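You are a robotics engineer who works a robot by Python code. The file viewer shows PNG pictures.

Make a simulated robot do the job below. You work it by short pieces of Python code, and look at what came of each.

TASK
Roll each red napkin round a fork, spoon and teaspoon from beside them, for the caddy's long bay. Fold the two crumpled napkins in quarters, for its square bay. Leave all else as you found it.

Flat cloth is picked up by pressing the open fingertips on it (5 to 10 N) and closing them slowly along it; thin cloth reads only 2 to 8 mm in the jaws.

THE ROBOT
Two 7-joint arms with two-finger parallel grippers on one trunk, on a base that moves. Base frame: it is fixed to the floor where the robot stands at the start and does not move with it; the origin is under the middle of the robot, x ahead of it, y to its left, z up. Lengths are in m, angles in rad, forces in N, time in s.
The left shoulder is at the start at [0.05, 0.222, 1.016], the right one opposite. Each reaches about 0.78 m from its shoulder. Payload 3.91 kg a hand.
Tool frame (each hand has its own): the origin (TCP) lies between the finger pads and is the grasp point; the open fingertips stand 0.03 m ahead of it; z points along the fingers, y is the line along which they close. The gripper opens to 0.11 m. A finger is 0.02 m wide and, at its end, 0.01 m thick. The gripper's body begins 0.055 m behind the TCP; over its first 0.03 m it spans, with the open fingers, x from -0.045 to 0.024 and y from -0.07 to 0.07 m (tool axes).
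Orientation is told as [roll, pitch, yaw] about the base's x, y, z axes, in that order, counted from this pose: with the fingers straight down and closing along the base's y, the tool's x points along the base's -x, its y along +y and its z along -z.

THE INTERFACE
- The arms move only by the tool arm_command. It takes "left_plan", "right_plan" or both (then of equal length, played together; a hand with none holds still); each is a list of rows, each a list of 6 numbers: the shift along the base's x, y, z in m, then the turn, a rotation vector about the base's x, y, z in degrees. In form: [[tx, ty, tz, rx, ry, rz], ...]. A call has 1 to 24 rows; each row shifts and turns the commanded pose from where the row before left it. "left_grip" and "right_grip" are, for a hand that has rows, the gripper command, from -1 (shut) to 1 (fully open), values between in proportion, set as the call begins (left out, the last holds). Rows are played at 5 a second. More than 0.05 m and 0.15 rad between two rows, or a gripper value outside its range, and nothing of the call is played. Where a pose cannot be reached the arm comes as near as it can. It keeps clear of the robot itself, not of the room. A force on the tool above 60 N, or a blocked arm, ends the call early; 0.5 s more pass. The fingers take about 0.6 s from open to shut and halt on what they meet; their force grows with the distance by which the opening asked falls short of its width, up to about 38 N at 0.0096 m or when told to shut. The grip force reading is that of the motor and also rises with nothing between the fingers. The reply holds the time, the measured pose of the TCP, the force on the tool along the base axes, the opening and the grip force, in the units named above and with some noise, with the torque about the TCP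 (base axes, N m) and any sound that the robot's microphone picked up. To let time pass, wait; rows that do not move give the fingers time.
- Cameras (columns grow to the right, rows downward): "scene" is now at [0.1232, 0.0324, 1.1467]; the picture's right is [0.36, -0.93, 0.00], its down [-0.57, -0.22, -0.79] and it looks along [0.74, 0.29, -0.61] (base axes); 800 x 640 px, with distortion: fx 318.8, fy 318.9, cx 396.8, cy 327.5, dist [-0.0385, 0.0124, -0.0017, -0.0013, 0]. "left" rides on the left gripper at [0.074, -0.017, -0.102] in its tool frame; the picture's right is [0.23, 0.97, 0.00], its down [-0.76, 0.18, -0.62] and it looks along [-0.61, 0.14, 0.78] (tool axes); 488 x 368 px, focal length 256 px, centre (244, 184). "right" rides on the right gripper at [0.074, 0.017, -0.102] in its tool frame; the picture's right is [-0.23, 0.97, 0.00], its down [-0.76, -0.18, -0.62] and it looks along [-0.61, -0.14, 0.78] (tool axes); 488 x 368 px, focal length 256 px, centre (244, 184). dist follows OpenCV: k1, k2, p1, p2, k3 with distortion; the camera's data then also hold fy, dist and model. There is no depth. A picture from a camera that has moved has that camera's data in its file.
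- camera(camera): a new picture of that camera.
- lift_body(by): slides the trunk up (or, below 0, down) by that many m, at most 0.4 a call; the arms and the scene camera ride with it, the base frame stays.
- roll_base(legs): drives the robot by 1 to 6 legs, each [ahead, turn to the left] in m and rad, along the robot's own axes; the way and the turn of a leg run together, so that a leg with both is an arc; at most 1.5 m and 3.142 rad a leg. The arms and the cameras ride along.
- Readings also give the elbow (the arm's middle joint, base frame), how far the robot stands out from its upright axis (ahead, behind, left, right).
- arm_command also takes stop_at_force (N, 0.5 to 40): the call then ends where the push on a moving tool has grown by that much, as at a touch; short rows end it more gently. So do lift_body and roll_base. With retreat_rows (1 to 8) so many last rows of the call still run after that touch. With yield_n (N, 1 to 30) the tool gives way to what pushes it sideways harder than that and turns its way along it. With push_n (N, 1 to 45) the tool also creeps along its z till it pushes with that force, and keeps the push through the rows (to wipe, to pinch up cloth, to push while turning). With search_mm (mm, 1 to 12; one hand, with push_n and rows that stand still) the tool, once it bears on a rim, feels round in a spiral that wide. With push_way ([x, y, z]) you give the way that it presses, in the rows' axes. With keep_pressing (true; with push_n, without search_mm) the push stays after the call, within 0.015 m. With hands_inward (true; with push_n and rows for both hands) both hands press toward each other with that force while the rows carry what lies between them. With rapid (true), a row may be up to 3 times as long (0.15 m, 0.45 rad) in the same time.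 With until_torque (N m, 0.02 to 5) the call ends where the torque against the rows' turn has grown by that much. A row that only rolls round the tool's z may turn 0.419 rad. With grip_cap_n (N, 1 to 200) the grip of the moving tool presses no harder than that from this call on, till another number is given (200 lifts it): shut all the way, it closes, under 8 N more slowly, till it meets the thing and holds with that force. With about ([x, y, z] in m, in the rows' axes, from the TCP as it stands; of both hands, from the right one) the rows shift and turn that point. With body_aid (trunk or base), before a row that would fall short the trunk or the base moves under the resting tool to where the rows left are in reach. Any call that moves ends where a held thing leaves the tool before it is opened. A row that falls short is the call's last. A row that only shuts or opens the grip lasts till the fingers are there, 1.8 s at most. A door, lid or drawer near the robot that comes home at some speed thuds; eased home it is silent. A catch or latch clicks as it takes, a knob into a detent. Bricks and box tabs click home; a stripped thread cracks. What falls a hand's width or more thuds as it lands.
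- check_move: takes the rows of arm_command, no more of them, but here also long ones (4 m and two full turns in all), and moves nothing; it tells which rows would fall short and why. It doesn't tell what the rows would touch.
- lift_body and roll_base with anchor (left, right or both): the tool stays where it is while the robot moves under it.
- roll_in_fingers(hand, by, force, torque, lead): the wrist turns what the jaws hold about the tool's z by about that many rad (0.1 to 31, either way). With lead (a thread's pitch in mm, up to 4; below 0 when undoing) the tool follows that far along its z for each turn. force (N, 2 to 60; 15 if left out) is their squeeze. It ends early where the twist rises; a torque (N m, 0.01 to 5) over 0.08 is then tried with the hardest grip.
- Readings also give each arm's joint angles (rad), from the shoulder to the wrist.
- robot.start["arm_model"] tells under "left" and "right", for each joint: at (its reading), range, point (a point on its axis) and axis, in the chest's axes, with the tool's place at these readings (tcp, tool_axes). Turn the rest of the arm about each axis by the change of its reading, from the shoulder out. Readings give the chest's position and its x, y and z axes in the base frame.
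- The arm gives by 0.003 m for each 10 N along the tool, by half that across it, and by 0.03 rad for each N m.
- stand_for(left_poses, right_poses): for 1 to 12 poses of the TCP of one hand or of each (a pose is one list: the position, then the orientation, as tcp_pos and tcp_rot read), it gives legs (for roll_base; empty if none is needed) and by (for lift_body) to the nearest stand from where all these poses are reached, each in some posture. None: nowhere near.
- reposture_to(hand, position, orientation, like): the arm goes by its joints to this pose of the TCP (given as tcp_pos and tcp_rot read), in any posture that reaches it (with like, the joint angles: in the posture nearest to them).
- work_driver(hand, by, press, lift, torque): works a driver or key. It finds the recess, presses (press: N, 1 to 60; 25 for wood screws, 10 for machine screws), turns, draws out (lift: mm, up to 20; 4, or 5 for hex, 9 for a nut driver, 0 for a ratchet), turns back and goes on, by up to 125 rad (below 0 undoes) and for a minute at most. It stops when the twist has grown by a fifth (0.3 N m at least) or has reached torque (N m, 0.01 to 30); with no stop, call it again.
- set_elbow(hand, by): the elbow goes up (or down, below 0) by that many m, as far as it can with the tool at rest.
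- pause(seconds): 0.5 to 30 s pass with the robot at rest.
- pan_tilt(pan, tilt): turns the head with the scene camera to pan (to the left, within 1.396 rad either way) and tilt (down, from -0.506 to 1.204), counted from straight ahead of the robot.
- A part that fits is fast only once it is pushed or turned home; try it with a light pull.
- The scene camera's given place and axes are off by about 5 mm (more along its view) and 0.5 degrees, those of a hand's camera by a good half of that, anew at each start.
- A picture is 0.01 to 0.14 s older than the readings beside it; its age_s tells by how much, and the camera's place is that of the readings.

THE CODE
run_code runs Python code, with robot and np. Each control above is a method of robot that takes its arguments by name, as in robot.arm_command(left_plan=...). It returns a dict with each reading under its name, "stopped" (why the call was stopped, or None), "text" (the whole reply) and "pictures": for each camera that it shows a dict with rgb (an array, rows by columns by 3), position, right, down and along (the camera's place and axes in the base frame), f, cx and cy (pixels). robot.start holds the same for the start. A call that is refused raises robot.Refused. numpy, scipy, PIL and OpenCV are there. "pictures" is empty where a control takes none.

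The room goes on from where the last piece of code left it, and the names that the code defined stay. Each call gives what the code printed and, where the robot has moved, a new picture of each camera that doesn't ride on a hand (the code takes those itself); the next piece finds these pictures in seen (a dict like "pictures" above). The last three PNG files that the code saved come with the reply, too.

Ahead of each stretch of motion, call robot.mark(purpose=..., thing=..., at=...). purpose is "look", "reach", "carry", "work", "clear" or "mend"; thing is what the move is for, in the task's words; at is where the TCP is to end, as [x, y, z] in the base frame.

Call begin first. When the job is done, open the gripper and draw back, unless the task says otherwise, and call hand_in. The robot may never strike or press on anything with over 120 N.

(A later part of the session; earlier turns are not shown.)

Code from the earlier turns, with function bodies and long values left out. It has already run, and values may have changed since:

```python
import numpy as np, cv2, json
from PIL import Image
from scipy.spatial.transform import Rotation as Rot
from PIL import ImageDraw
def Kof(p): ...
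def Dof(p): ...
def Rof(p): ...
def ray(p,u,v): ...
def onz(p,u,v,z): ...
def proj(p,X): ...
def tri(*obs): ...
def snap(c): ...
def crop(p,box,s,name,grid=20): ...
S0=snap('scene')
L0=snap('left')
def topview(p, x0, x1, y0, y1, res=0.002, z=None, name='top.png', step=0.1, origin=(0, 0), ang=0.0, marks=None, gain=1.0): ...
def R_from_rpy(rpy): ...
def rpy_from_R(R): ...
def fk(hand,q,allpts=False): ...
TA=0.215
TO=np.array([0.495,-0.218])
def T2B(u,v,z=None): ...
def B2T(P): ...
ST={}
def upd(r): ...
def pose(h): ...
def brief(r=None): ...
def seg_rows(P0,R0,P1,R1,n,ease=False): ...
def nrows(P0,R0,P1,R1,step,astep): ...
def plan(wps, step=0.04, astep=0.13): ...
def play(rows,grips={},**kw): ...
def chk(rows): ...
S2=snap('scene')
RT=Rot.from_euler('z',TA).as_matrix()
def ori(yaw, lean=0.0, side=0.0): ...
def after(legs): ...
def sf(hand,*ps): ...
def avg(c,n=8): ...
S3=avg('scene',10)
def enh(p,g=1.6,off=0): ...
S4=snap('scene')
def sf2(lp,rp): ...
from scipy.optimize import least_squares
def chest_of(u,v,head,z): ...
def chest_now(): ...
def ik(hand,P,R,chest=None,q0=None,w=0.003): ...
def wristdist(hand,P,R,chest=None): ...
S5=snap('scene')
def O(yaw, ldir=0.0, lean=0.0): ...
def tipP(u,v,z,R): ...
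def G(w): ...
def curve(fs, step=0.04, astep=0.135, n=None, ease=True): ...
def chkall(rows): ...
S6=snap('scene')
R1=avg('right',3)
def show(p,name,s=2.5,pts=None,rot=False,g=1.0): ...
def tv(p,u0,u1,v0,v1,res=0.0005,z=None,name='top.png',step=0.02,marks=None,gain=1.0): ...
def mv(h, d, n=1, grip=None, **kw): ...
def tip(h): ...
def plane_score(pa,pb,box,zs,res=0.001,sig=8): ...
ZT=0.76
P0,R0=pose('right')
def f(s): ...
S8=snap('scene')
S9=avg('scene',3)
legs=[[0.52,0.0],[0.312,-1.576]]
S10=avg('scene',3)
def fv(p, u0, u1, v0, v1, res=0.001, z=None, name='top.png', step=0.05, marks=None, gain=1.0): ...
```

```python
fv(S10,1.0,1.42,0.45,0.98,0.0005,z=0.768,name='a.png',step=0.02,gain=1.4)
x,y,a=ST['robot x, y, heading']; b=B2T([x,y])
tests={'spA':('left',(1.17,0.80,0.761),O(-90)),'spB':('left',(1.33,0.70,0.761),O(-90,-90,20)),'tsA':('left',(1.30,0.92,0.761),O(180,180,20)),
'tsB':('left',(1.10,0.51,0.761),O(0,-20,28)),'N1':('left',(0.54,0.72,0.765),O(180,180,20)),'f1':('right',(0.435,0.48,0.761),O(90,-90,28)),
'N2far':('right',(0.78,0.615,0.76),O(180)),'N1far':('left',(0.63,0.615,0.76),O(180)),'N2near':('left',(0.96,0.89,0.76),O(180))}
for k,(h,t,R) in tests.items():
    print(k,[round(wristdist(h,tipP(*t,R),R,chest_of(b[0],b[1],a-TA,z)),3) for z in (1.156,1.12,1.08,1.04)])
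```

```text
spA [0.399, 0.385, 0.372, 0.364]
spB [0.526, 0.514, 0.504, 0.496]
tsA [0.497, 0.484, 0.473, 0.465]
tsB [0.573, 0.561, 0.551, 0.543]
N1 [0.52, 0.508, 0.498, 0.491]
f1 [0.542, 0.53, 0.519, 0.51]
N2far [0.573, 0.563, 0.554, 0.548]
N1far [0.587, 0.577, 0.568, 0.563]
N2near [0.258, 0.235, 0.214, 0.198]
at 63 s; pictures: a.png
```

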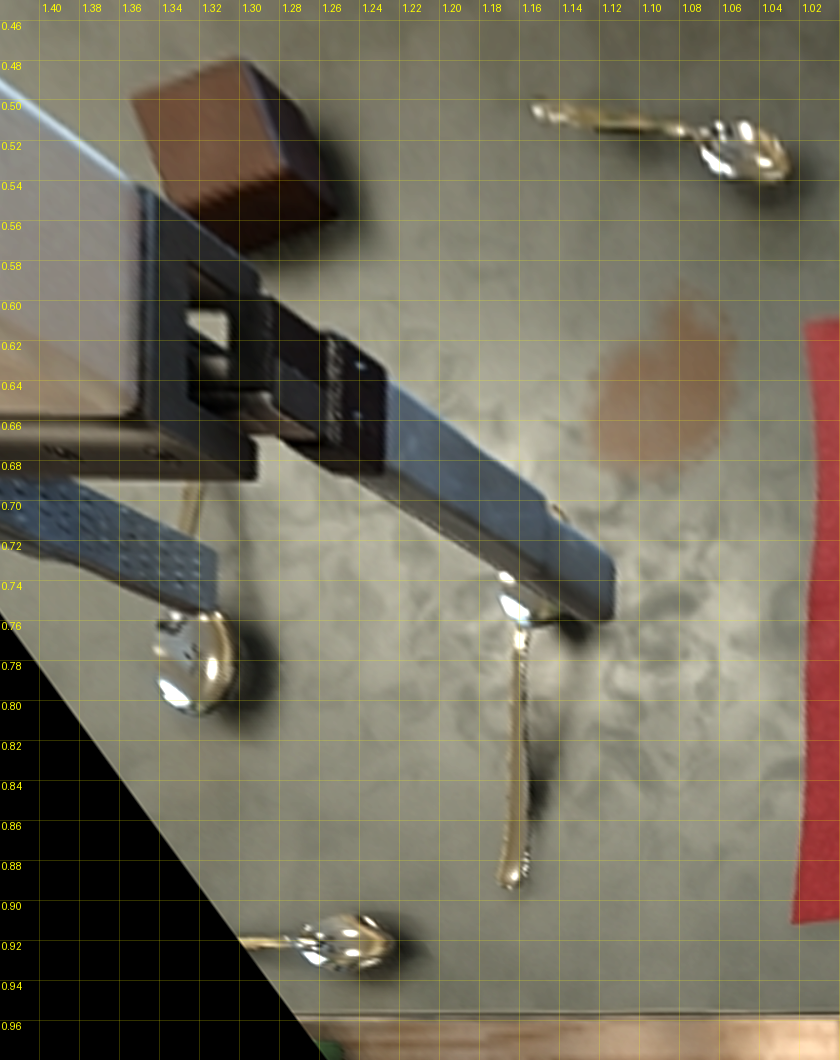

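```python
def lerp_path(h,P1,R1,arc=0.0,zpow=1.0,via=None):
    P0,R0=pose(h); rv=Rot.from_matrix(R1@R0.T).as_rotvec()
    def f(s):
        P=P0+(P1-P0)*s; P[2]=P0[2]+(P1[2]-P0[2])*s**zpow+arc*4*s*(1-s)
        return P,Rot.from_rotvec(rv*s).as_matrix()@R0
    return f
robot.mark(purpose='carry',thing='fork',at=[float(x) for x in T2B(0.864,0.70,0.796)])
upd(robot.lift_body(by=-0.05))
Rr=O(180,0,30); Rl=O(-90)
rows=curve({'right':lerp_path('right',tipP(0.879,0.70,0.780,Rr),Rr,zpow=2.0),'left':lerp_path('left',tipP(1.161,0.795,0.815,Rl),Rl,zpow=1.5)})
print(len(rows['right']),chkall(rows))
play(rows,{'left':G(0.04)}); brief()
pl=snap('left'); pr=snap('right'); show(pl,'a.png',2,pts=[(1.161,0.795,0.772)]); show(pr,'b.png',2)
```

```text
12 every row is in reach
L T [1.1616 0.795  0.8446] z [ 0. -0. -1.] y [ 1. -0.  0.] F [0.4, 0.2, 0.0] w 0.0403 g 0.1 q [1.89, 1.61, -2.13, 1.94, 1.47, -1.35, 0.35]
R T [0.8638 0.7004 0.8054] z [ 0.5   0.   -0.87] y [-0. -1. -0.] F [-2.8, -1.1, -0.7] w 0.0066 g 29.8 q [1.44, 0.01, -1.87, 1.31, -1.43, 0.75, -0.36]
base T [0.722 1.13 ] -1.58 chest z 1.106 t 67.3
  > left joints allow a turn about the tool's z of: [3.316, -2.618]
  > right joints allow a turn about the tool's z of: [4.189, -2.618]
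  > stops so far: 2
at 67 s; pictures: scene, a.png, b.png
```

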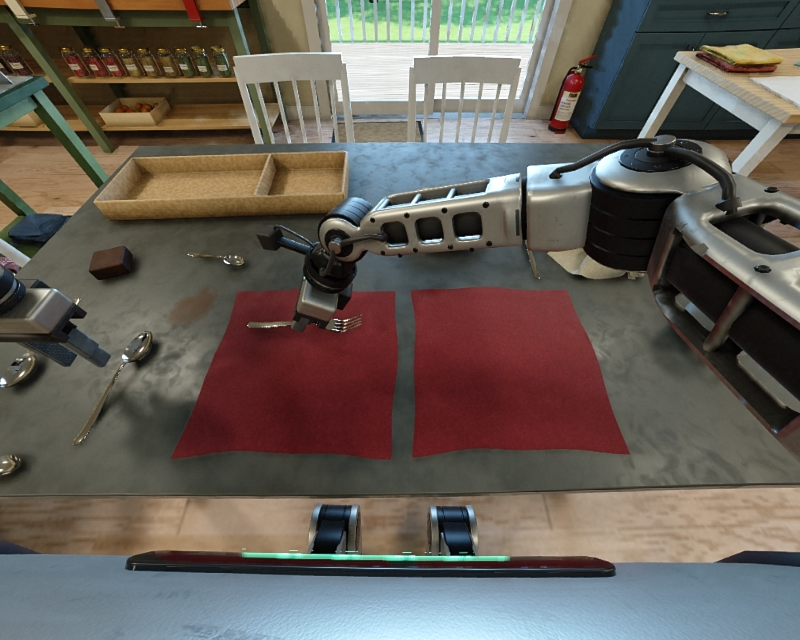

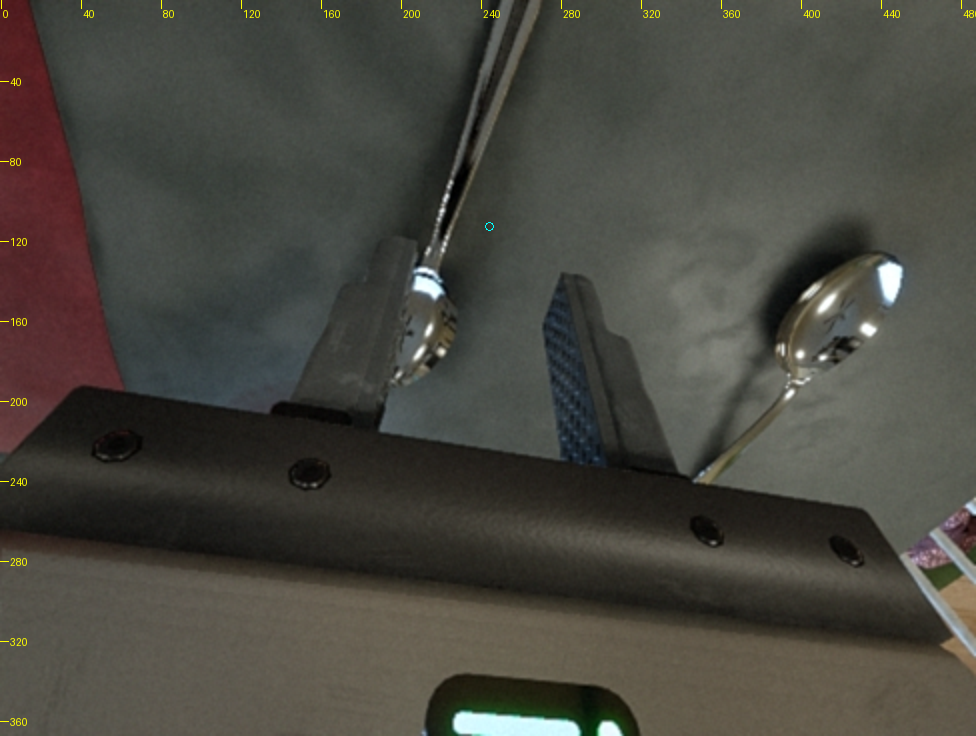

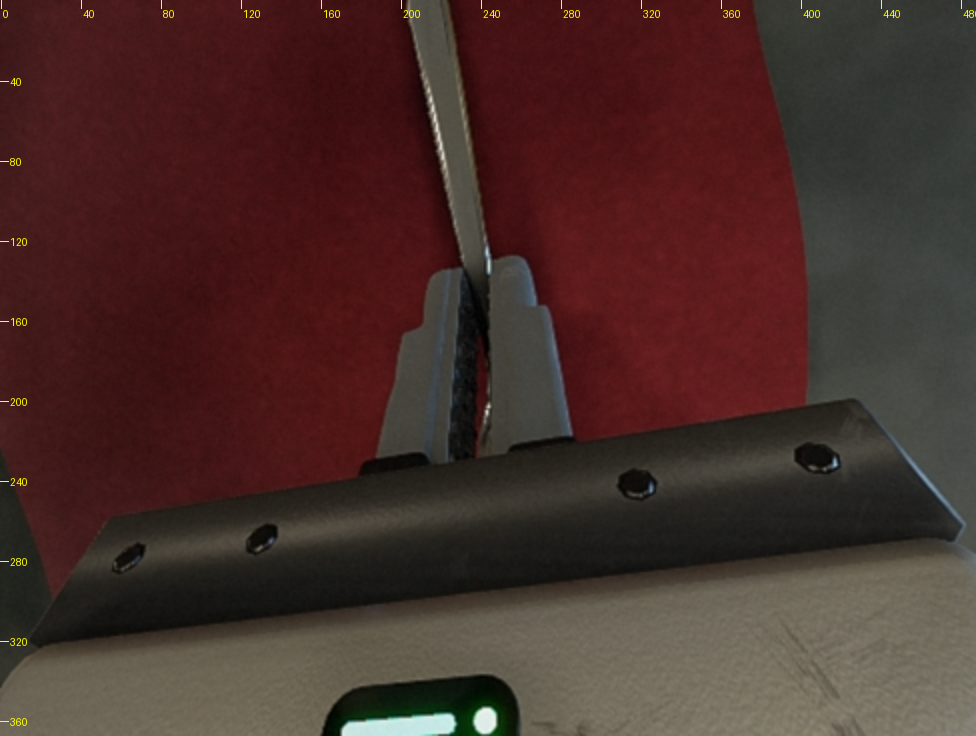

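```python
S11=avg('scene',3)
crop(enh(S11,1.5),(0,300,180,480),6,'a.png',10)
crop(enh(S11,1.5),(230,270,390,350),8,'b.png',10)
fv(pl,1.08,1.38,0.62,0.9,0.0004,z=0.775,step=0.02,gain=1.3)
```

```text
at 67 s; pictures: a.png, b.png, top.png
```

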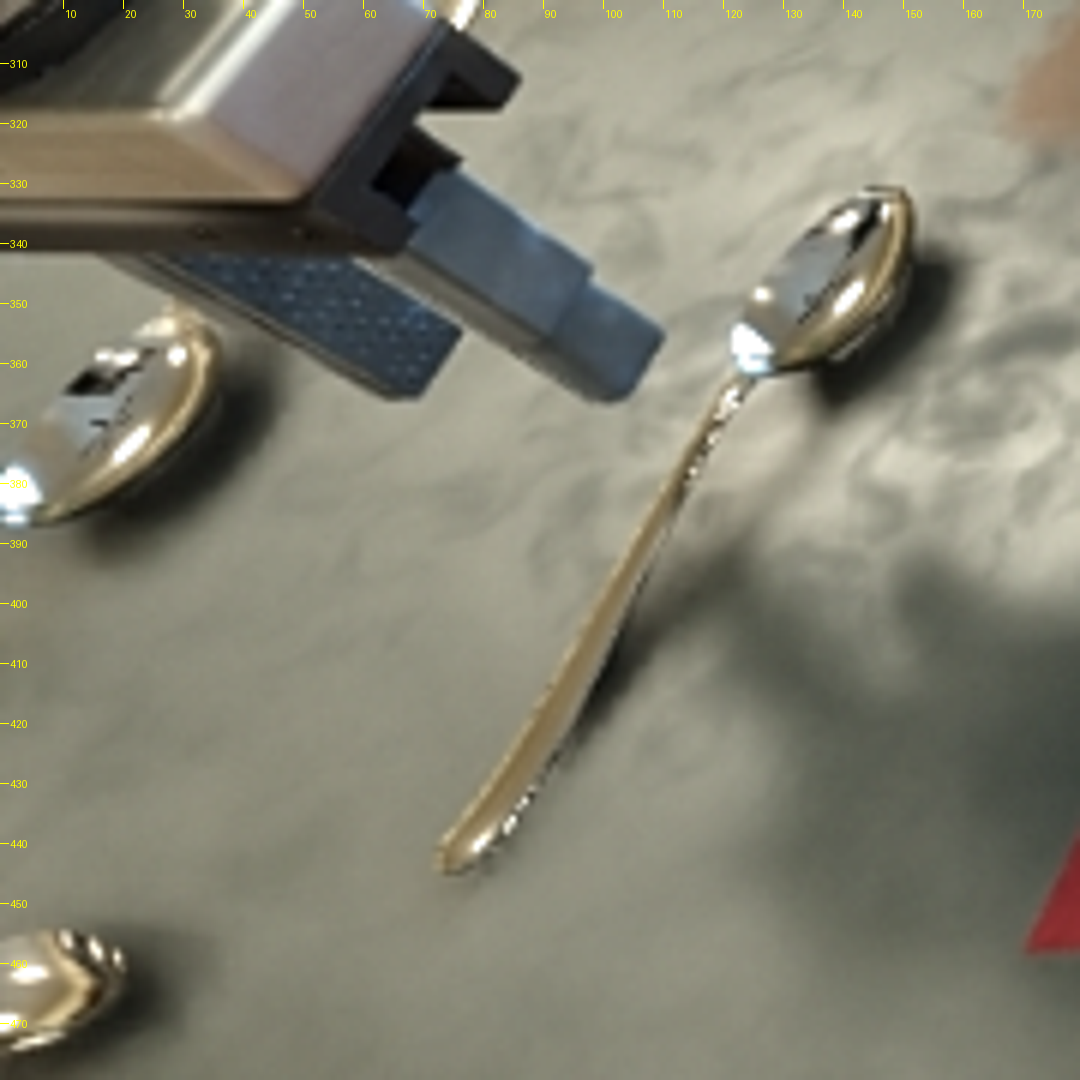

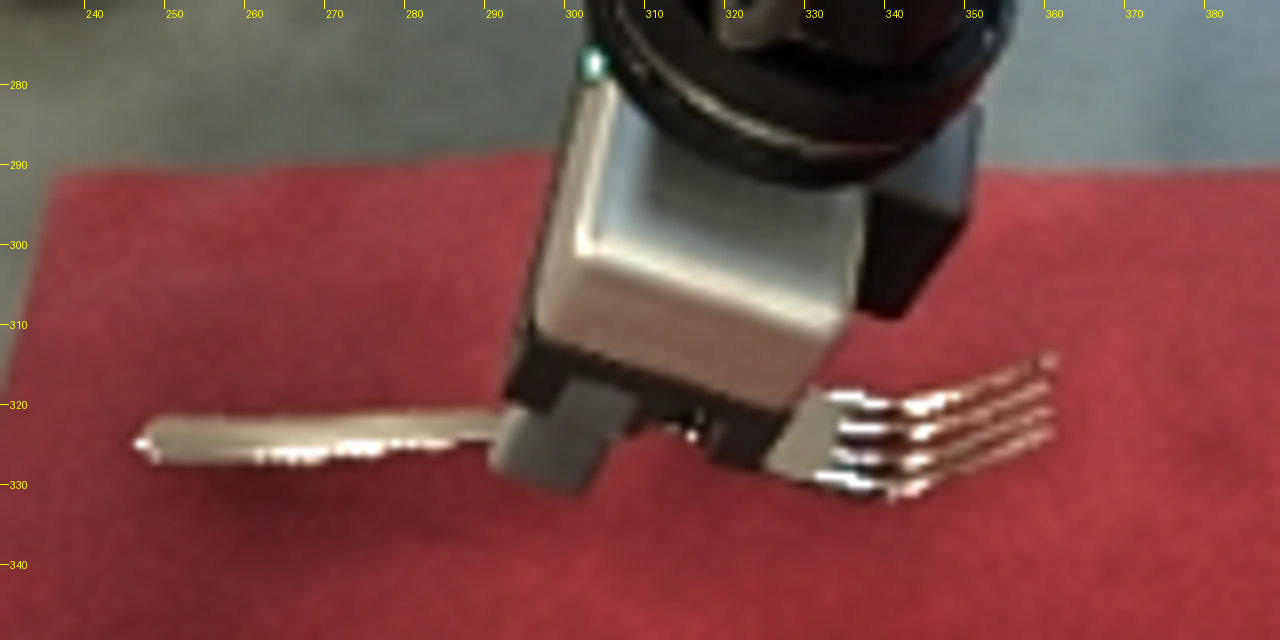

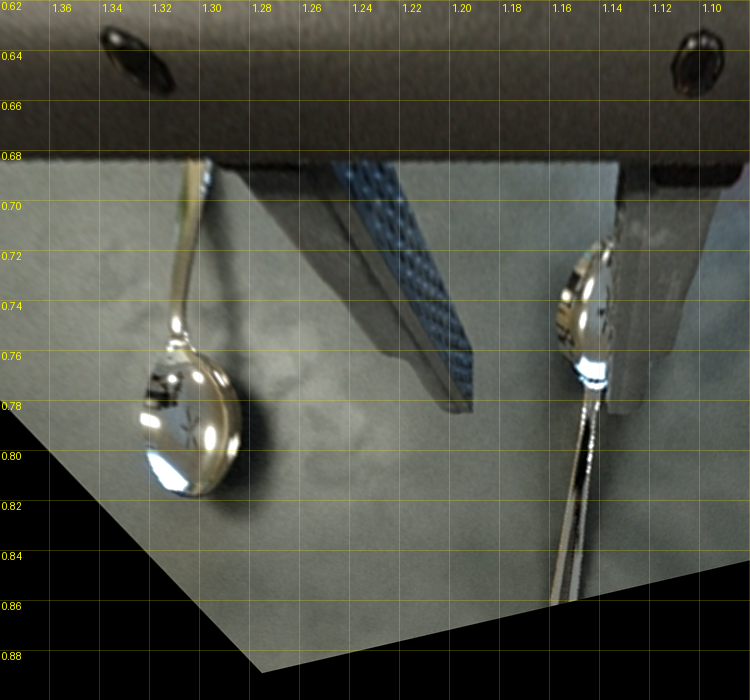

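```python
def tipcorners(h,st=None):
    st=st or ST; P=np.array(st[h+'_tcp_pos']); R=R_from_rpy(st[h+'_tcp_rot']); w=st[h+'_width']/2
    return np.array([P+R@np.array([x,sy*(w+t),0.03]) for sy in (-1,1) for t in (0,0.01) for x in (-0.01,0.01)])
def crop2(p,box,s,name,pts=(),g=1.4,grid=10):
    im=crop(enh(p,g),box,s,name,grid); d=ImageDraw.Draw(im)
    for X in pts:
        u,v=proj(p,X)[0]; u=(u+.5-box[0])*s; v=(v+.5-box[1])*s; d.ellipse([u-3,v-3,u+3,v+3],outline=(0,255,255))
    im.save(name)
for o in [[(S11,123.5,362.5),(pl,215.5,131)],[(S11,148.5,330.5),(pl,197,192)],[(S11,29,351),(pl,399,190)]]:
    X,e=tri(*o); print(B2T(X).round(4),e)
crop2(S11,(40,320,130,390),10,'a.png',tipcorners('left'))
crop2(S11,(270,300,340,350),12,'b.png',tipcorners('right'))
crop2(pl,(160,100,340,200),6,'c.png',tipcorners('left'))
```

```text
[1.1433 0.777  0.7826] [0.0042, 0.0042]
[1.1372 0.7099 0.7743] [0.0039, 0.0039]
[1.3029 0.7578 0.7846] [0.0051, 0.0051]
at 67 s; pictures: a.png, b.png, c.png
```

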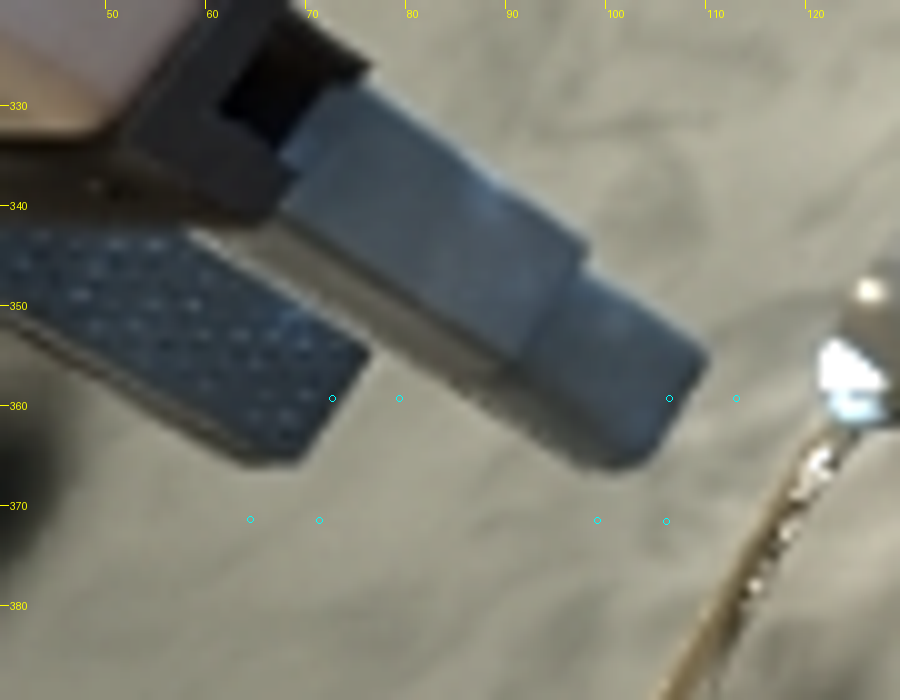

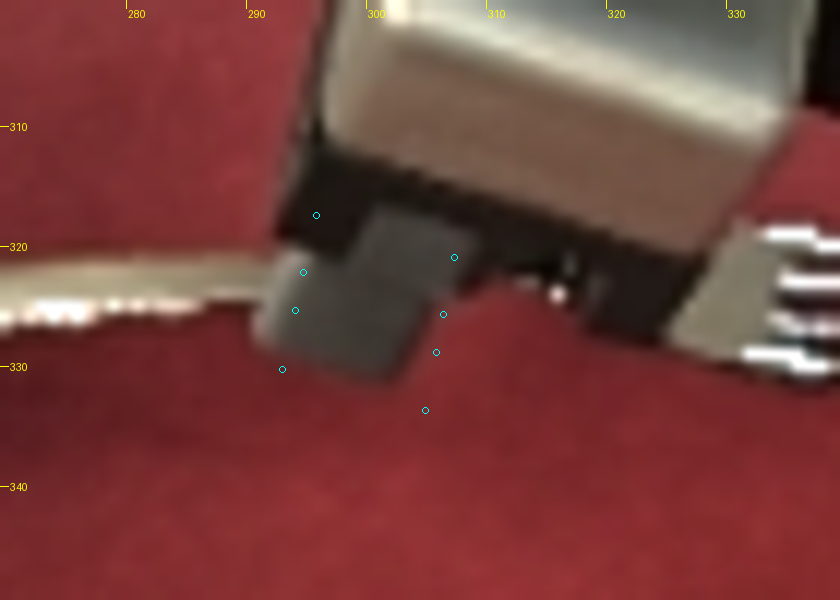

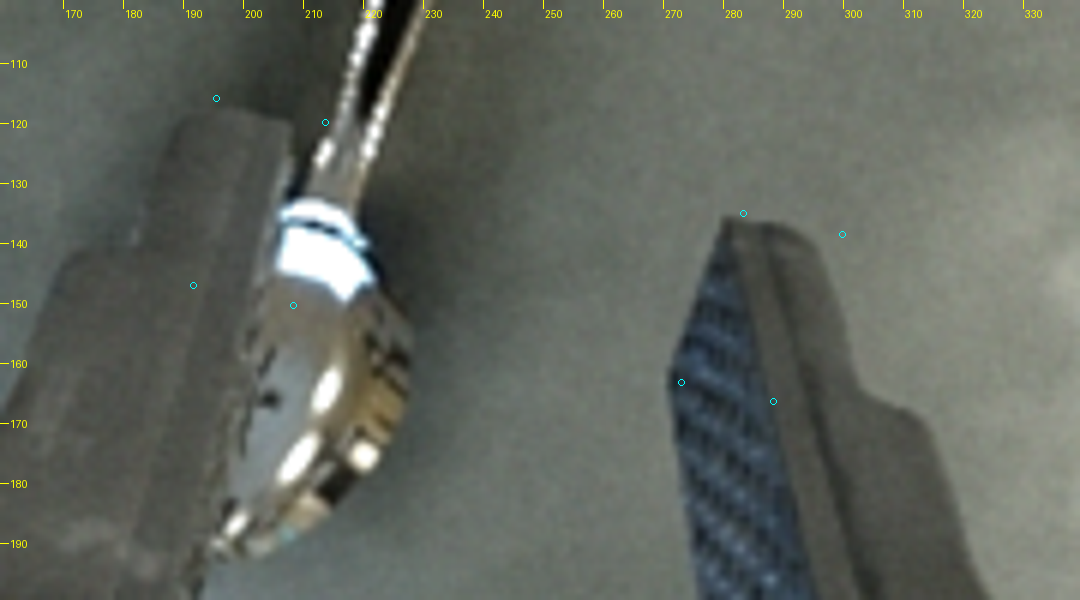

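```python
ST11=dict(ST)
cor0=[(1.021,0.604),(0.719,0.607),(1.028,0.91),(0.726,0.911),(0.690,0.606),(0.388,0.607),(0.697,0.909),(0.395,0.911)]
views={'S0':S0,'S2':S2,'S3':S3,'S4':S4,'S5':S5,'S6':S6,'S8':S8,'S9':S9,'S10':S10,'S11':S11}
def redness(p):
    a=p['rgb'].astype(np.float32); return (a[...,0]-a[...,1])/(a[...,0]+a[...,1]+10)
def corner_by_lines(p,c,sg):
    # fit the two edges near a corner in the top view, intersect, return the pixel
    res=0.001; us=np.arange(c[0]-0.07,c[0]+0.07,res); vs=np.arange(c[1]-0.07,c[1]+0.07,res); U,V=np.meshgrid(us,vs,indexing='ij')
    X=np.stack([TO[0]+np.cos(TA)*U-np.sin(TA)*V,TO[1]+np.sin(TA)*U+np.cos(TA)*V,np.full(U.shape,0.761)],-1)
    uv=proj(p,X.reshape(-1,3)).reshape(U.shape+(2,)).astype(np.float32)
    a=p['rgb'].astype(np.float32); m=cv2.remap(a[...,0]-a[...,1],uv[...,0],uv[...,1],cv2.INTER_LINEAR)
    ins=np.median(m[70+sg[0]*35-5:70+sg[0]*35+5,70+sg[1]*35-5:70+sg[1]*35+5])
    if ins<15: return None
    th=0.5*ins; A=[];B=[]
    for k in range(20,45,2):
        for L,line,s,f in ((A,m[:,70+sg[1]*k],sg[0],0),(B,m[70+sg[0]*k,:],sg[1],1)):
            i=70+s*40
            while abs(i-70)<45 and line[i]>th: i-=s
            if abs(i-70)>22: return None
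            L.append((70+sg[1-f]*k,i+s*(th-line[i])/(line[i+s]-line[i]+1e-6)))
    A=np.array(A);B=np.array(B); pa=np.polyfit(A[:,0],A[:,1],0); pb=np.polyfit(B[:,0],B[:,1],0)
    if A[:,1].std()>2 or B[:,1].std()>2: return None
    return proj(p,T2B(us[0]+pa[0]*res,vs[0]+pb[0]*res,0.761))[0]
sgs=[(-1,1),(1,1),(-1,-1),(1,-1)]*2
OBS=[]
for n,p in views.items():
    o=[]
    for i,c in enumerate(cor0):
        uv=corner_by_lines(p,c,sgs[i])
        if uv is not None: OBS.append((p,i,uv)); o.append((i,B2T(onz(p,*uv,0.761))[:2].round(3).tolist()))
    print(n,o)
crop2(S0,(190,270,330,350),10,'a.png',tipcorners('left',robot.start))
crop2(S0,(470,270,660,350),8,'b.png',tipcorners('right',robot.start))
```

```text
S0 [(0, [1.034, 0.611]), (1, [0.724, 0.613]), (2, [1.043, 0.917]), (4, [0.696, 0.611]), (5, [0.391, 0.611])]
S2 [(0, [1.012, 0.607]), (1, [0.71, 0.609]), (3, [0.718, 0.912]), (6, [0.689, 0.91]), (7, [0.388, 0.911])]
S3 [(0, [1.03, 0.611]), (1, [0.723, 0.613]), (2, [1.035, 0.915]), (3, [0.733, 0.919]), (4, [0.695, 0.611]), (5, [0.391, 0.612]), (6, [0.703, 0.913]), (7, [0.4, 0.917])]
S4 [(0, [1.023, 0.602]), (1, [0.722, 0.604]), (4, [0.691, 0.602]), (5, [0.392, 0.603])]
S5 [(0, [1.022, 0.608]), (1, [0.719, 0.61]), (2, [1.028, 0.91]), (3, [0.726, 0.913]), (4, [0.689, 0.608]), (5, [0.388, 0.609]), (6, [0.696, 0.908]), (7, [0.395, 0.91])]
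S6 [(5, [0.387, 0.609]), (7, [0.395, 0.911])]
S8 [(0, [1.02, 0.609]), (1, [0.716, 0.611]), (2, [1.026, 0.913]), (3, [0.724, 0.915]), (4, [0.686, 0.609]), (5, [0.385, 0.61]), (6, [0.694, 0.911]), (7, [0.393, 0.912])]
S9 [(2, [1.02, 0.912]), (3, [0.718, 0.913]), (5, [0.38, 0.612]), (6, [0.687, 0.911]), (7, [0.387, 0.912])]
S10 [(0, [1.019, 0.603]), (1, [0.72, 0.608]), (2, [1.025, 0.906]), (3, [0.727, 0.909]), (4, [0.688, 0.603]), (6, [0.695, 0.905]), (7, [0.397, 0.909])]
S11 [(0, [1.019, 0.605]), (1, [0.72, 0.608]), (2, [1.025, 0.907]), (3, [0.726, 0.91]), (4, [0.687, 0.604]), (5, [0.389, 0.607]), (6, [0.695, 0.906]), (7, [0.397, 0.909])]
at 67 s; pictures: a.png, b.png
```

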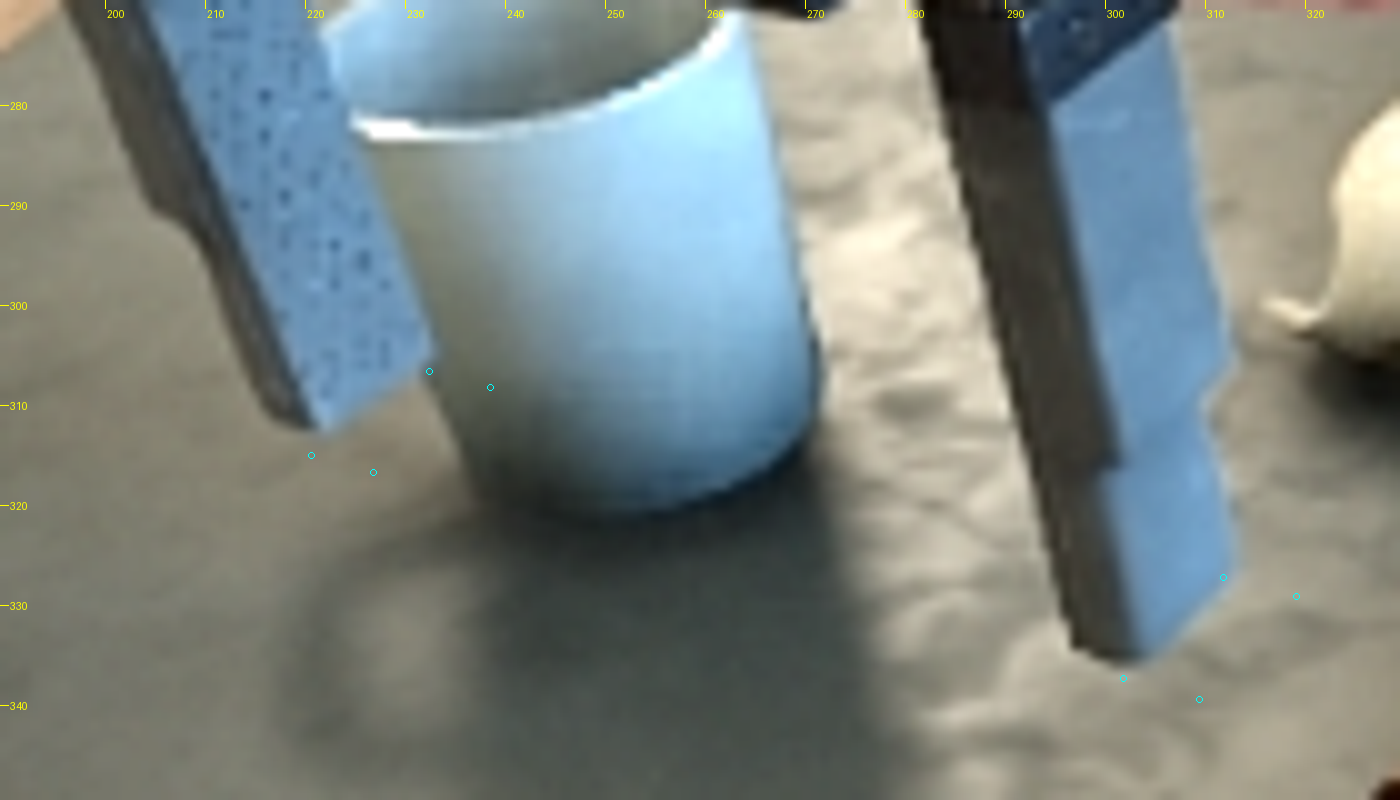

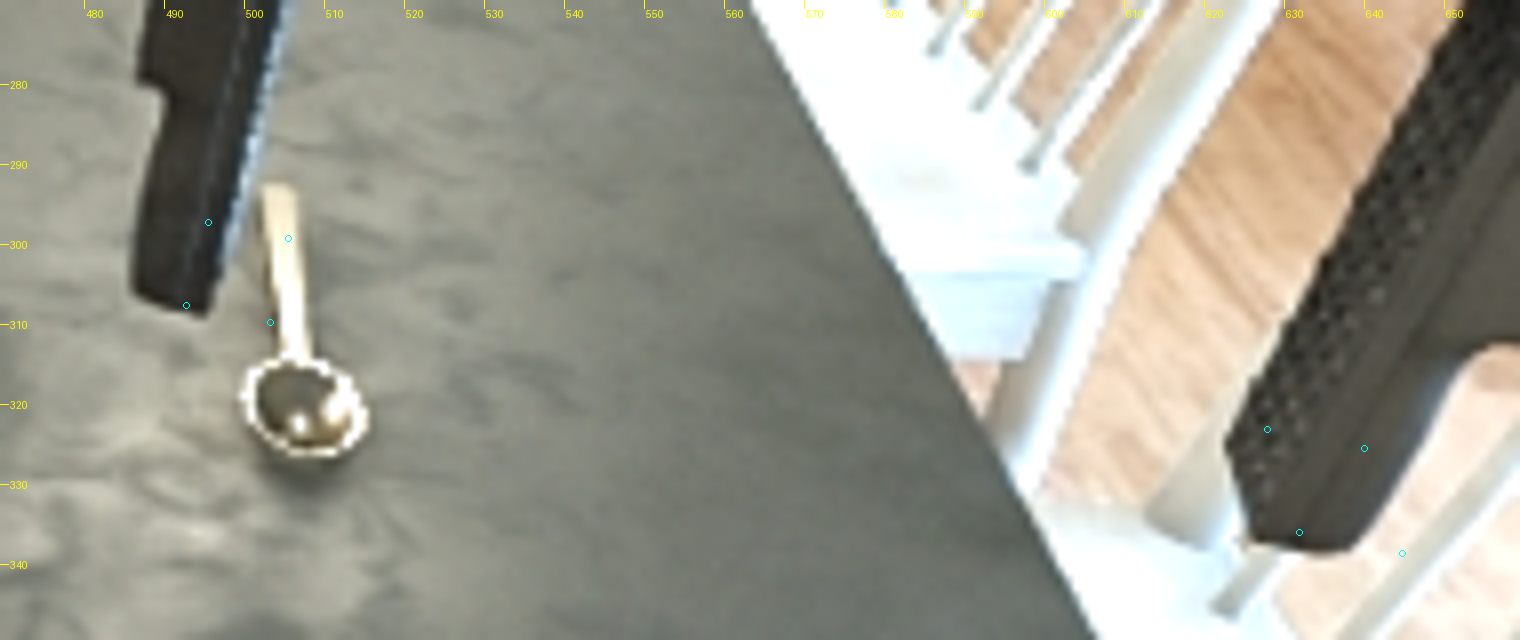

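```python
def corr(p,x):
    q=dict(p); R=Rof(p); R2=Rot.from_rotvec(x[:3]).as_matrix()@R
    q['position']=np.array(p['position'])+R.T@x[3:6]; q['right'],q['down'],q['along']=R2; return q
tl=tipcorners('left',robot.start); tr=tipcorners('right',robot.start); l1=tipcorners('left',ST11); r1=tipcorners('right',ST11)
FT=[(S0,(tl[4]+tl[5])/2,(227.3,308.9)),(S0,tl[1],(296.7,334.5)),(S0,tr[5],(495.5,309.8)),(S0,(tr[0]+tr[1])/2,(624.2,331)),
    (S11,(l1[4]+l1[5])/2,(72.9,360.4)),(S11,l1[1],(97.3,366)),(S11,(r1[2]+r1[3])/2,(296,330.3))]
def res(x):
    C=x[6:].reshape(8,2); o=[]
    for p,i,uv in OBS: o+=list(proj(corr(p,x),T2B(*C[i],0.761))[0]-uv)
    for p,X,uv in FT: o+=list(1.5*(proj(corr(p,x),X)[0]-np.array(uv)))
    return np.r_[o,x[:3]/0.01,x[3:6]/0.008]
s=least_squares(res,np.r_[np.zeros(6),np.ravel(cor0)],loss='soft_l1',x_scale=0.01)
print(s.x[:6].round(4),np.sqrt(np.mean(s.fun**2)),np.sqrt(np.mean(res(np.r_[np.zeros(6),np.ravel(cor0)])**2))); print(s.x[6:].reshape(8,2).round(4)); print(s.fun[-20:-6].round(1))
CAL={'scene':s.x[:6].copy()}; COR=s.x[6:].reshape(8,2).copy()
Sc=corr(S11,CAL['scene'])
for o in [[(Sc,123.5,362.5),(pl,215.5,131)],[(Sc,148.5,330.5),(pl,197,192)],[(Sc,29,351),(pl,399,190)]]:
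    X,e=tri(*o); print(B2T(X).round(4),e)
crop2(L0,(100,80,380,200),5,'a.png',tipcorners('left',robot.start),g=1.6)
crop2(R0,(120,90,380,200),5,'b.png',tipcorners('right',robot.start),g=1.6)
crop2(R1,(160,100,340,200),6,'c.png',g=1.6)
```

```text
[ 0.0026  0.0055  0.009   0.0088  0.0008 -0.001 ] 0.49506101961046284 2.3164074882917634
[[1.0136 0.6106]
 [0.7148 0.6107]
 [1.017  0.9124]
 [0.7184 0.9122]
 [0.6829 0.6071]
 [0.3845 0.6062]
 [0.6871 0.908 ]
 [0.3884 0.9076]]
[ 2.   0.9 -0.7  0.6  0.7 -1.  -3.2 -1.8  0.9  0.5 -0.7  1.8 -0.2 -0.7]
[1.1434 0.7774 0.7766] [0.0011, 0.0011]
[1.1368 0.7108 0.7705] [0.0007, 0.0007]
[1.3049 0.7595 0.7801] [0.0012, 0.0012]
Traceback (most recent call last):
  File "code32", line 20, in <module>
    crop2(R0,(120,90,380,200),5,'b.png',tipcorners('right',robot.start),g=1.6)
    ~~~~~^^^^^^^^^^^^^^^^^^^^^^^^^^^^^^^^^^^^^^^^^^^^^^^^^^^^^^^^^^^^^^^^^^^^^
  File "code30", line 6, in crop2
    im=crop(enh(p,g),box,s,name,grid); d=ImageDraw.Draw(im)
            ~~~^^^^^
  File "code10", line 7, in enh
    q=dict(p); q['rgb']=np.clip((p['rgb'].astype(float)-off)*g,0,255).astype(np.uint8); return q
ValueError: dictionary update sequence element #0 has length 3; 2 is required
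at 67 s; pictures: a.png
```

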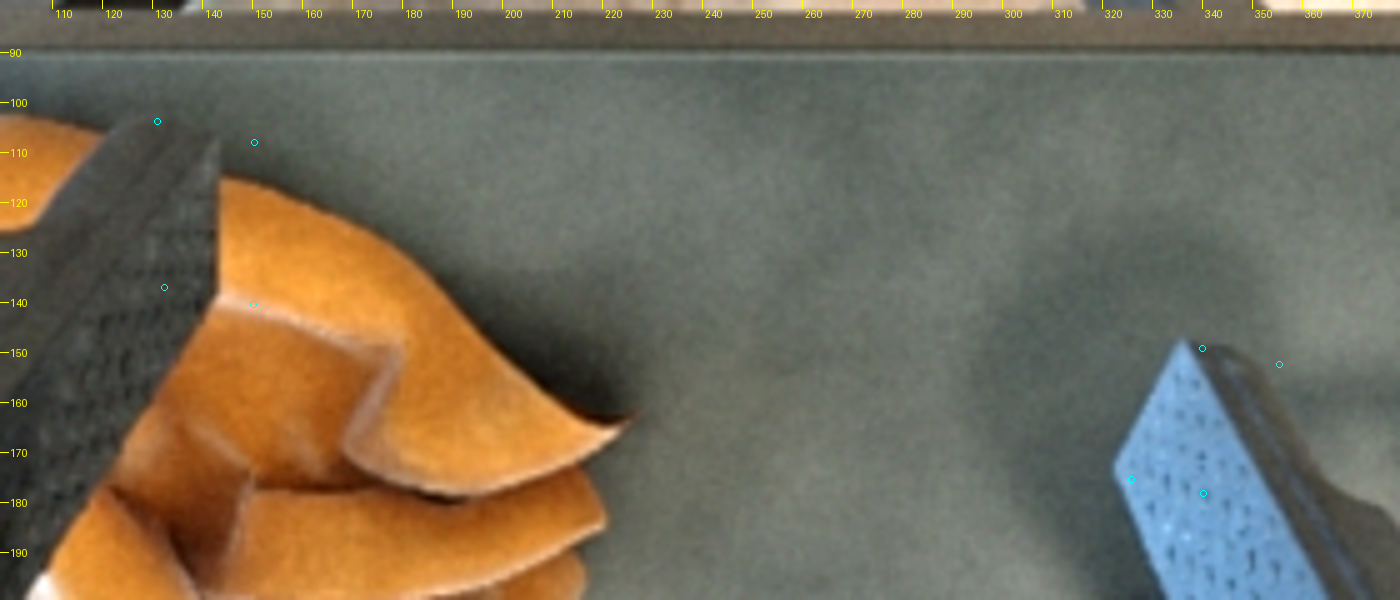

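```python
Rst=robot.start
def fitcam(items,extra=None):
    def res(x):
        o=[]
        for p,X,uv in items: o+=list(proj(corr(p,x),X)[0]-np.array(uv))
        if extra: o+=extra(x)
        return np.r_[o,x[:3]/0.005,x[3:]/0.003]
    s=least_squares(res,np.zeros(6),x_scale=0.01); print(s.x.round(4),s.fun[:-6].round(1)); return s.x
CAL['left']=fitcam([(L0,tl[1],(143.5,107.5)),(L0,tl[0],(143,139.5)),(L0,tl[5],(336,147.5)),(L0,tl[4],(322,173.5)),(pl,l1[1],(208,120)),(pl,l1[5],(280,135.5)),(pl,l1[4],(270.5,161.5))])
def toolpts(h,w,p):
    P,R=pose(h); return np.array([P+R@np.array([x,sy*(w/2+t),0.03]) for sy in (-1,1) for t in (0,0.01) for x in (-0.01,0.01)])
a=toolpts('right',0.11,pr); b=toolpts('right',0.0497,pr)
CAL['right']=fitcam([(pr,a[1],(148,151.5)),(pr,a[0],(161.5,177)),(pr,a[5],(338,111)),(pr,a[4],(337.5,143)),(pr,b[1],(195.5,141)),(pr,b[0],(206,165.5)),(pr,b[5],(282,122))])
def snap(c): return corr(robot.camera(camera=c)['pictures'][c],CAL[c])
plc=corr(pl,CAL['left'])
for o in [[(Sc,123.5,362.5),(plc,215.5,131)],[(Sc,148.5,330.5),(plc,197,192)],[(Sc,29,351),(plc,399,190)]]:
    X,e=tri(*o); print(B2T(X).round(4),e)
print([B2T(onz(plc,259,2,z)).round(4) for z in (0.763,0.767)],[B2T(onz(Sc,74.5,444,z)).round(4) for z in (0.763,0.767,0.771)],B2T(onz(Sc,93,419,0.764)).round(4))
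print('fork',B2T(onz(Sc,246.5,324.5,0.778)).round(4),B2T(onz(Sc,361,319,0.797)).round(4))
```

```text
[ 0.0019 -0.002  -0.0043  0.0024 -0.0001  0.0018] [ 0.3 -0.4  1.1  0.5  0.5  0.5  0.4  1.2  0.2 -1.1 -0.9 -1.5 -1.6  1.2]
[ 0.0004 -0.0013  0.0005  0.0015 -0.0014  0.001 ] [-0.3 -1.1  0.3 -0.3 -0.4 -0.5  0.2 -0.2  0.3 -0.7  0.7  2.5 -0.5  0.3]
[1.1465 0.7757 0.7734] [0.0012, 0.0012]
[1.1397 0.7087 0.7674] [0.0007, 0.0007]
[1.3119 0.7562 0.7752] [0.0009, 0.0009]
[array([1.1583, 0.8588, 0.763 ]), array([1.1581, 0.859 , 0.767 ])] [array([1.1622, 0.8992, 0.763 ]), array([1.1582, 0.9002, 0.767 ]), array([1.1542, 0.9012, 0.771 ])] [1.1549 0.8636 0.764 ]
fork [0.9657 0.7021 0.778 ] [0.7693 0.7043 0.797 ]
at 67 s; pictures: none, as the robot has not moved
```

```python
Rl=O(-96.3); Rr=O(180,0,30)
robot.mark(purpose='reach',thing='spoon',at=[float(x) for x in tipP(1.1485,0.803,0.762,Rl)])
rows=plan({'left':[(tipP(1.1485,0.803,0.79,Rl),Rl),(tipP(1.1485,0.803,0.762,Rl),Rl)],'right':[(tipP(0.878,0.70,0.774,Rr),Rr),(tipP(0.878,0.70,0.7695,Rr),Rr)]},step=[0.018,0.012])
play(rows); brief(); print(tip('left'),tip('right'))
def hold(n,grips,**kw):
    return play({h:[[0.]*6]*n for h in grips},grips,**kw)
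hold(3,{'left':-1,'right':G(0.022)},grip_cap_n=25); brief()
show(snap('left'),'a.png',2); show(snap('right'),'b.png',2)
```

```text
L T [1.1482 0.8031 0.792 ] z [-0.  0. -1.] y [ 0.99 -0.1  -0.  ] F [1.3, 2.0, -0.5] w 0.0403 g 0.1 q [1.77, 1.55, -2.2, 1.94, 1.41, -1.16, 0.32]
R T [0.8624 0.6995 0.7956] z [ 0.5  -0.01 -0.87] y [-0.   -1.    0.01] F [-1.1, 0.4, 2.3] w 0.0066 g 30.0 q [1.43, 0.01, -1.88, 1.31, -1.45, 0.73, -0.36]
base T [0.722 1.13 ] -1.58 chest z 1.106 t 68.6
  > left joints allow a turn about the tool's z of: [3.316, -2.618]
  > right joints allow a turn about the tool's z of: [4.189, -2.618]
  > stops so far: 2
[1.1481212  0.80313568 0.76200006] [0.87743163 0.6993295  0.76964092]
L T [1.1482 0.8031 0.792 ] z [-0.  0. -1.] y [ 0.99 -0.1  -0.  ] F [1.2, 1.9, -0.5] w 0.0059 g 23.3 q [1.77, 1.55, -2.2, 1.94, 1.41, -1.16, 0.32]
R T [0.8624 0.6996 0.7956] z [ 0.5  -0.01 -0.87] y [-0.   -1.    0.01] F [-1.2, 0.2, 2.7] w 0.0216 g 0.0 q [1.43, 0.01, -1.88, 1.31, -1.45, 0.73, -0.36]
base T [0.722 1.13 ] -1.58 chest z 1.106 t 70.8
  > left_mean force: [1.21, 1.98, -0.46]
  > right_mean force: [-1.16, 0.26, 2.74]
  > left joints allow a turn about the tool's z of: [3.316, -2.618]
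  > right joints allow a turn about the tool's z of: [4.189, -2.618]
  > stops so far: 2
at 71 s; pictures: scene, a.png, b.png
```

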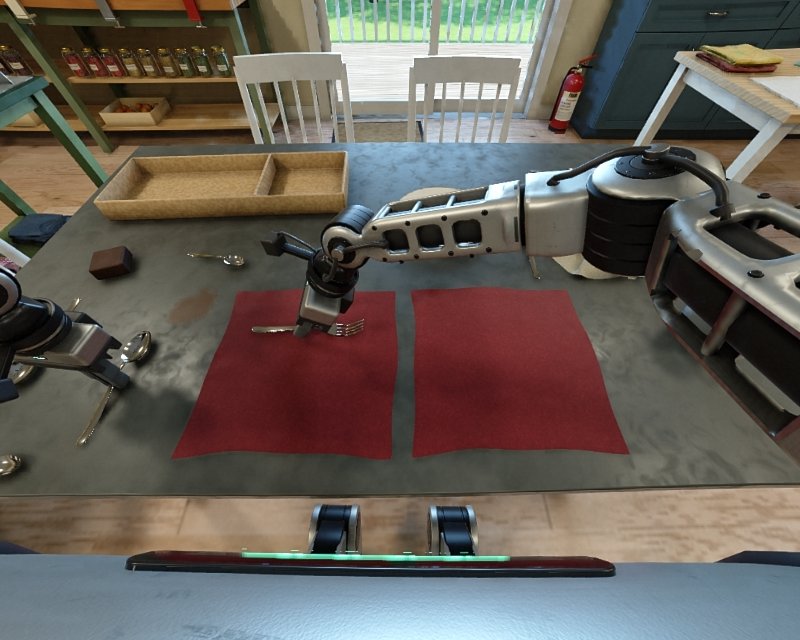

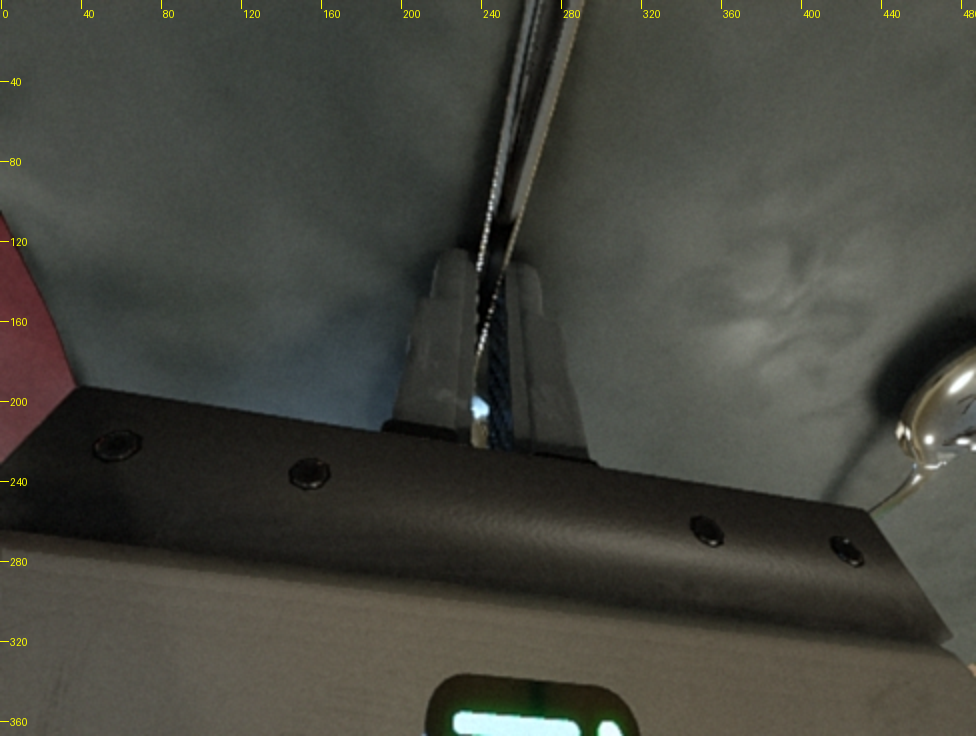

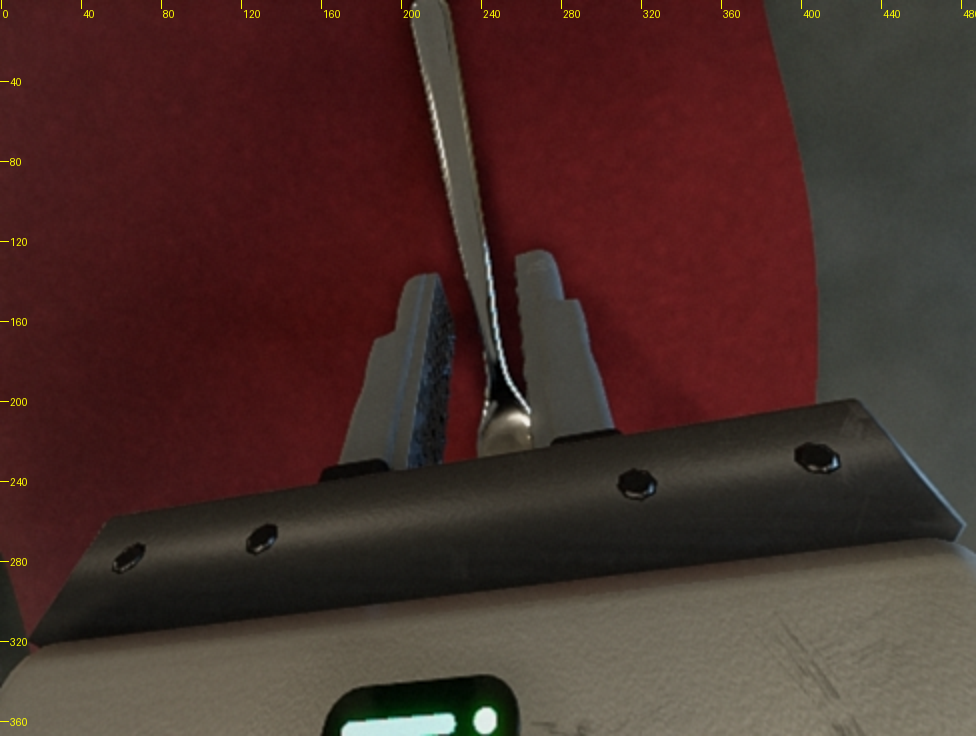

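```python
def sstep(s,a=0.0,b=1.0):
    t=np.clip((s-a)/(b-a),0,1); return t*t*(3-2*t)
def bez(h,P1,R1,up0=0.08,up1=0.05,a=0.12,b=0.92,Rf=None):
    P0,R0=pose(h); rv=Rot.from_matrix(R1@R0.T).as_rotvec()
    u0=np.array([0,0,up0]) if np.isscalar(up0) else RT@np.array(up0,float); u1=np.array([0,0,up1]) if np.isscalar(up1) else RT@np.array(up1,float)
    def f(s):
        P=(1-s)**3*P0+3*s*(1-s)**2*(P0+u0)+3*s*s*(1-s)*(P1+u1)+s**3*P1; t=np.clip((s-a)/(b-a),0,1); t=0.5*t+0.5*sstep(t)
        return P,(Rf(t) if Rf else Rot.from_rotvec(rv*t).as_matrix()@R0)
    return f
def stay(h):
    P,R=pose(h); return lambda s:(P,R)
Rl=O(0); Rr=O(-90,-90,25)
robot.mark(purpose='carry',thing='spoon',at=[float(x) for x in tipP(0.868,0.721,0.765,Rl)])
rows=curve({'left':bez('left',tipP(0.868,0.721,0.795,Rl),Rl,0.12,0.04),'right':bez('right',tipP(0.432,0.505,0.81,Rr),Rr,0.14,0.06)})
print(len(rows['left']),chkall(rows))
play(rows); brief()
pl=snap('left'); pr=snap('right'); Sc=snap('scene'); show(pl,'a.png',2); show(pr,'b.png',2)
fv(Sc,0.35,1.05,0.33,0.93,0.0007,z=0.768,gain=1.3)
```

```text
16 every row is in reach
L T [0.8678 0.7207 0.825 ] z [-0. -0. -1.] y [ 0.  1. -0.] F [-1.3, 1.1, 0.9] w 0.0059 g 23.4 q [1.63, 0.69, -1.96, 1.89, 1.5, -1.22, 2.79]
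R T [0.4323 0.5175 0.8371] z [-0.01 -0.42 -0.91] y [ 1.   -0.   -0.01] F [1.2, -0.1, 2.2] w 0.0216 g 0.1 q [1.6, 0.7, -1.98, 1.25, -1.7, 0.85, -2.48]
base T [0.722 1.13 ] -1.58 chest z 1.1061 t 74.5
  > left joints allow a turn about the tool's z of: [5.76, -0.175]
  > right joints allow a turn about the tool's z of: [5.585, -0.524]
  > stops so far: 2
at 74 s; pictures: scene, a.png, b.png, top.png
```

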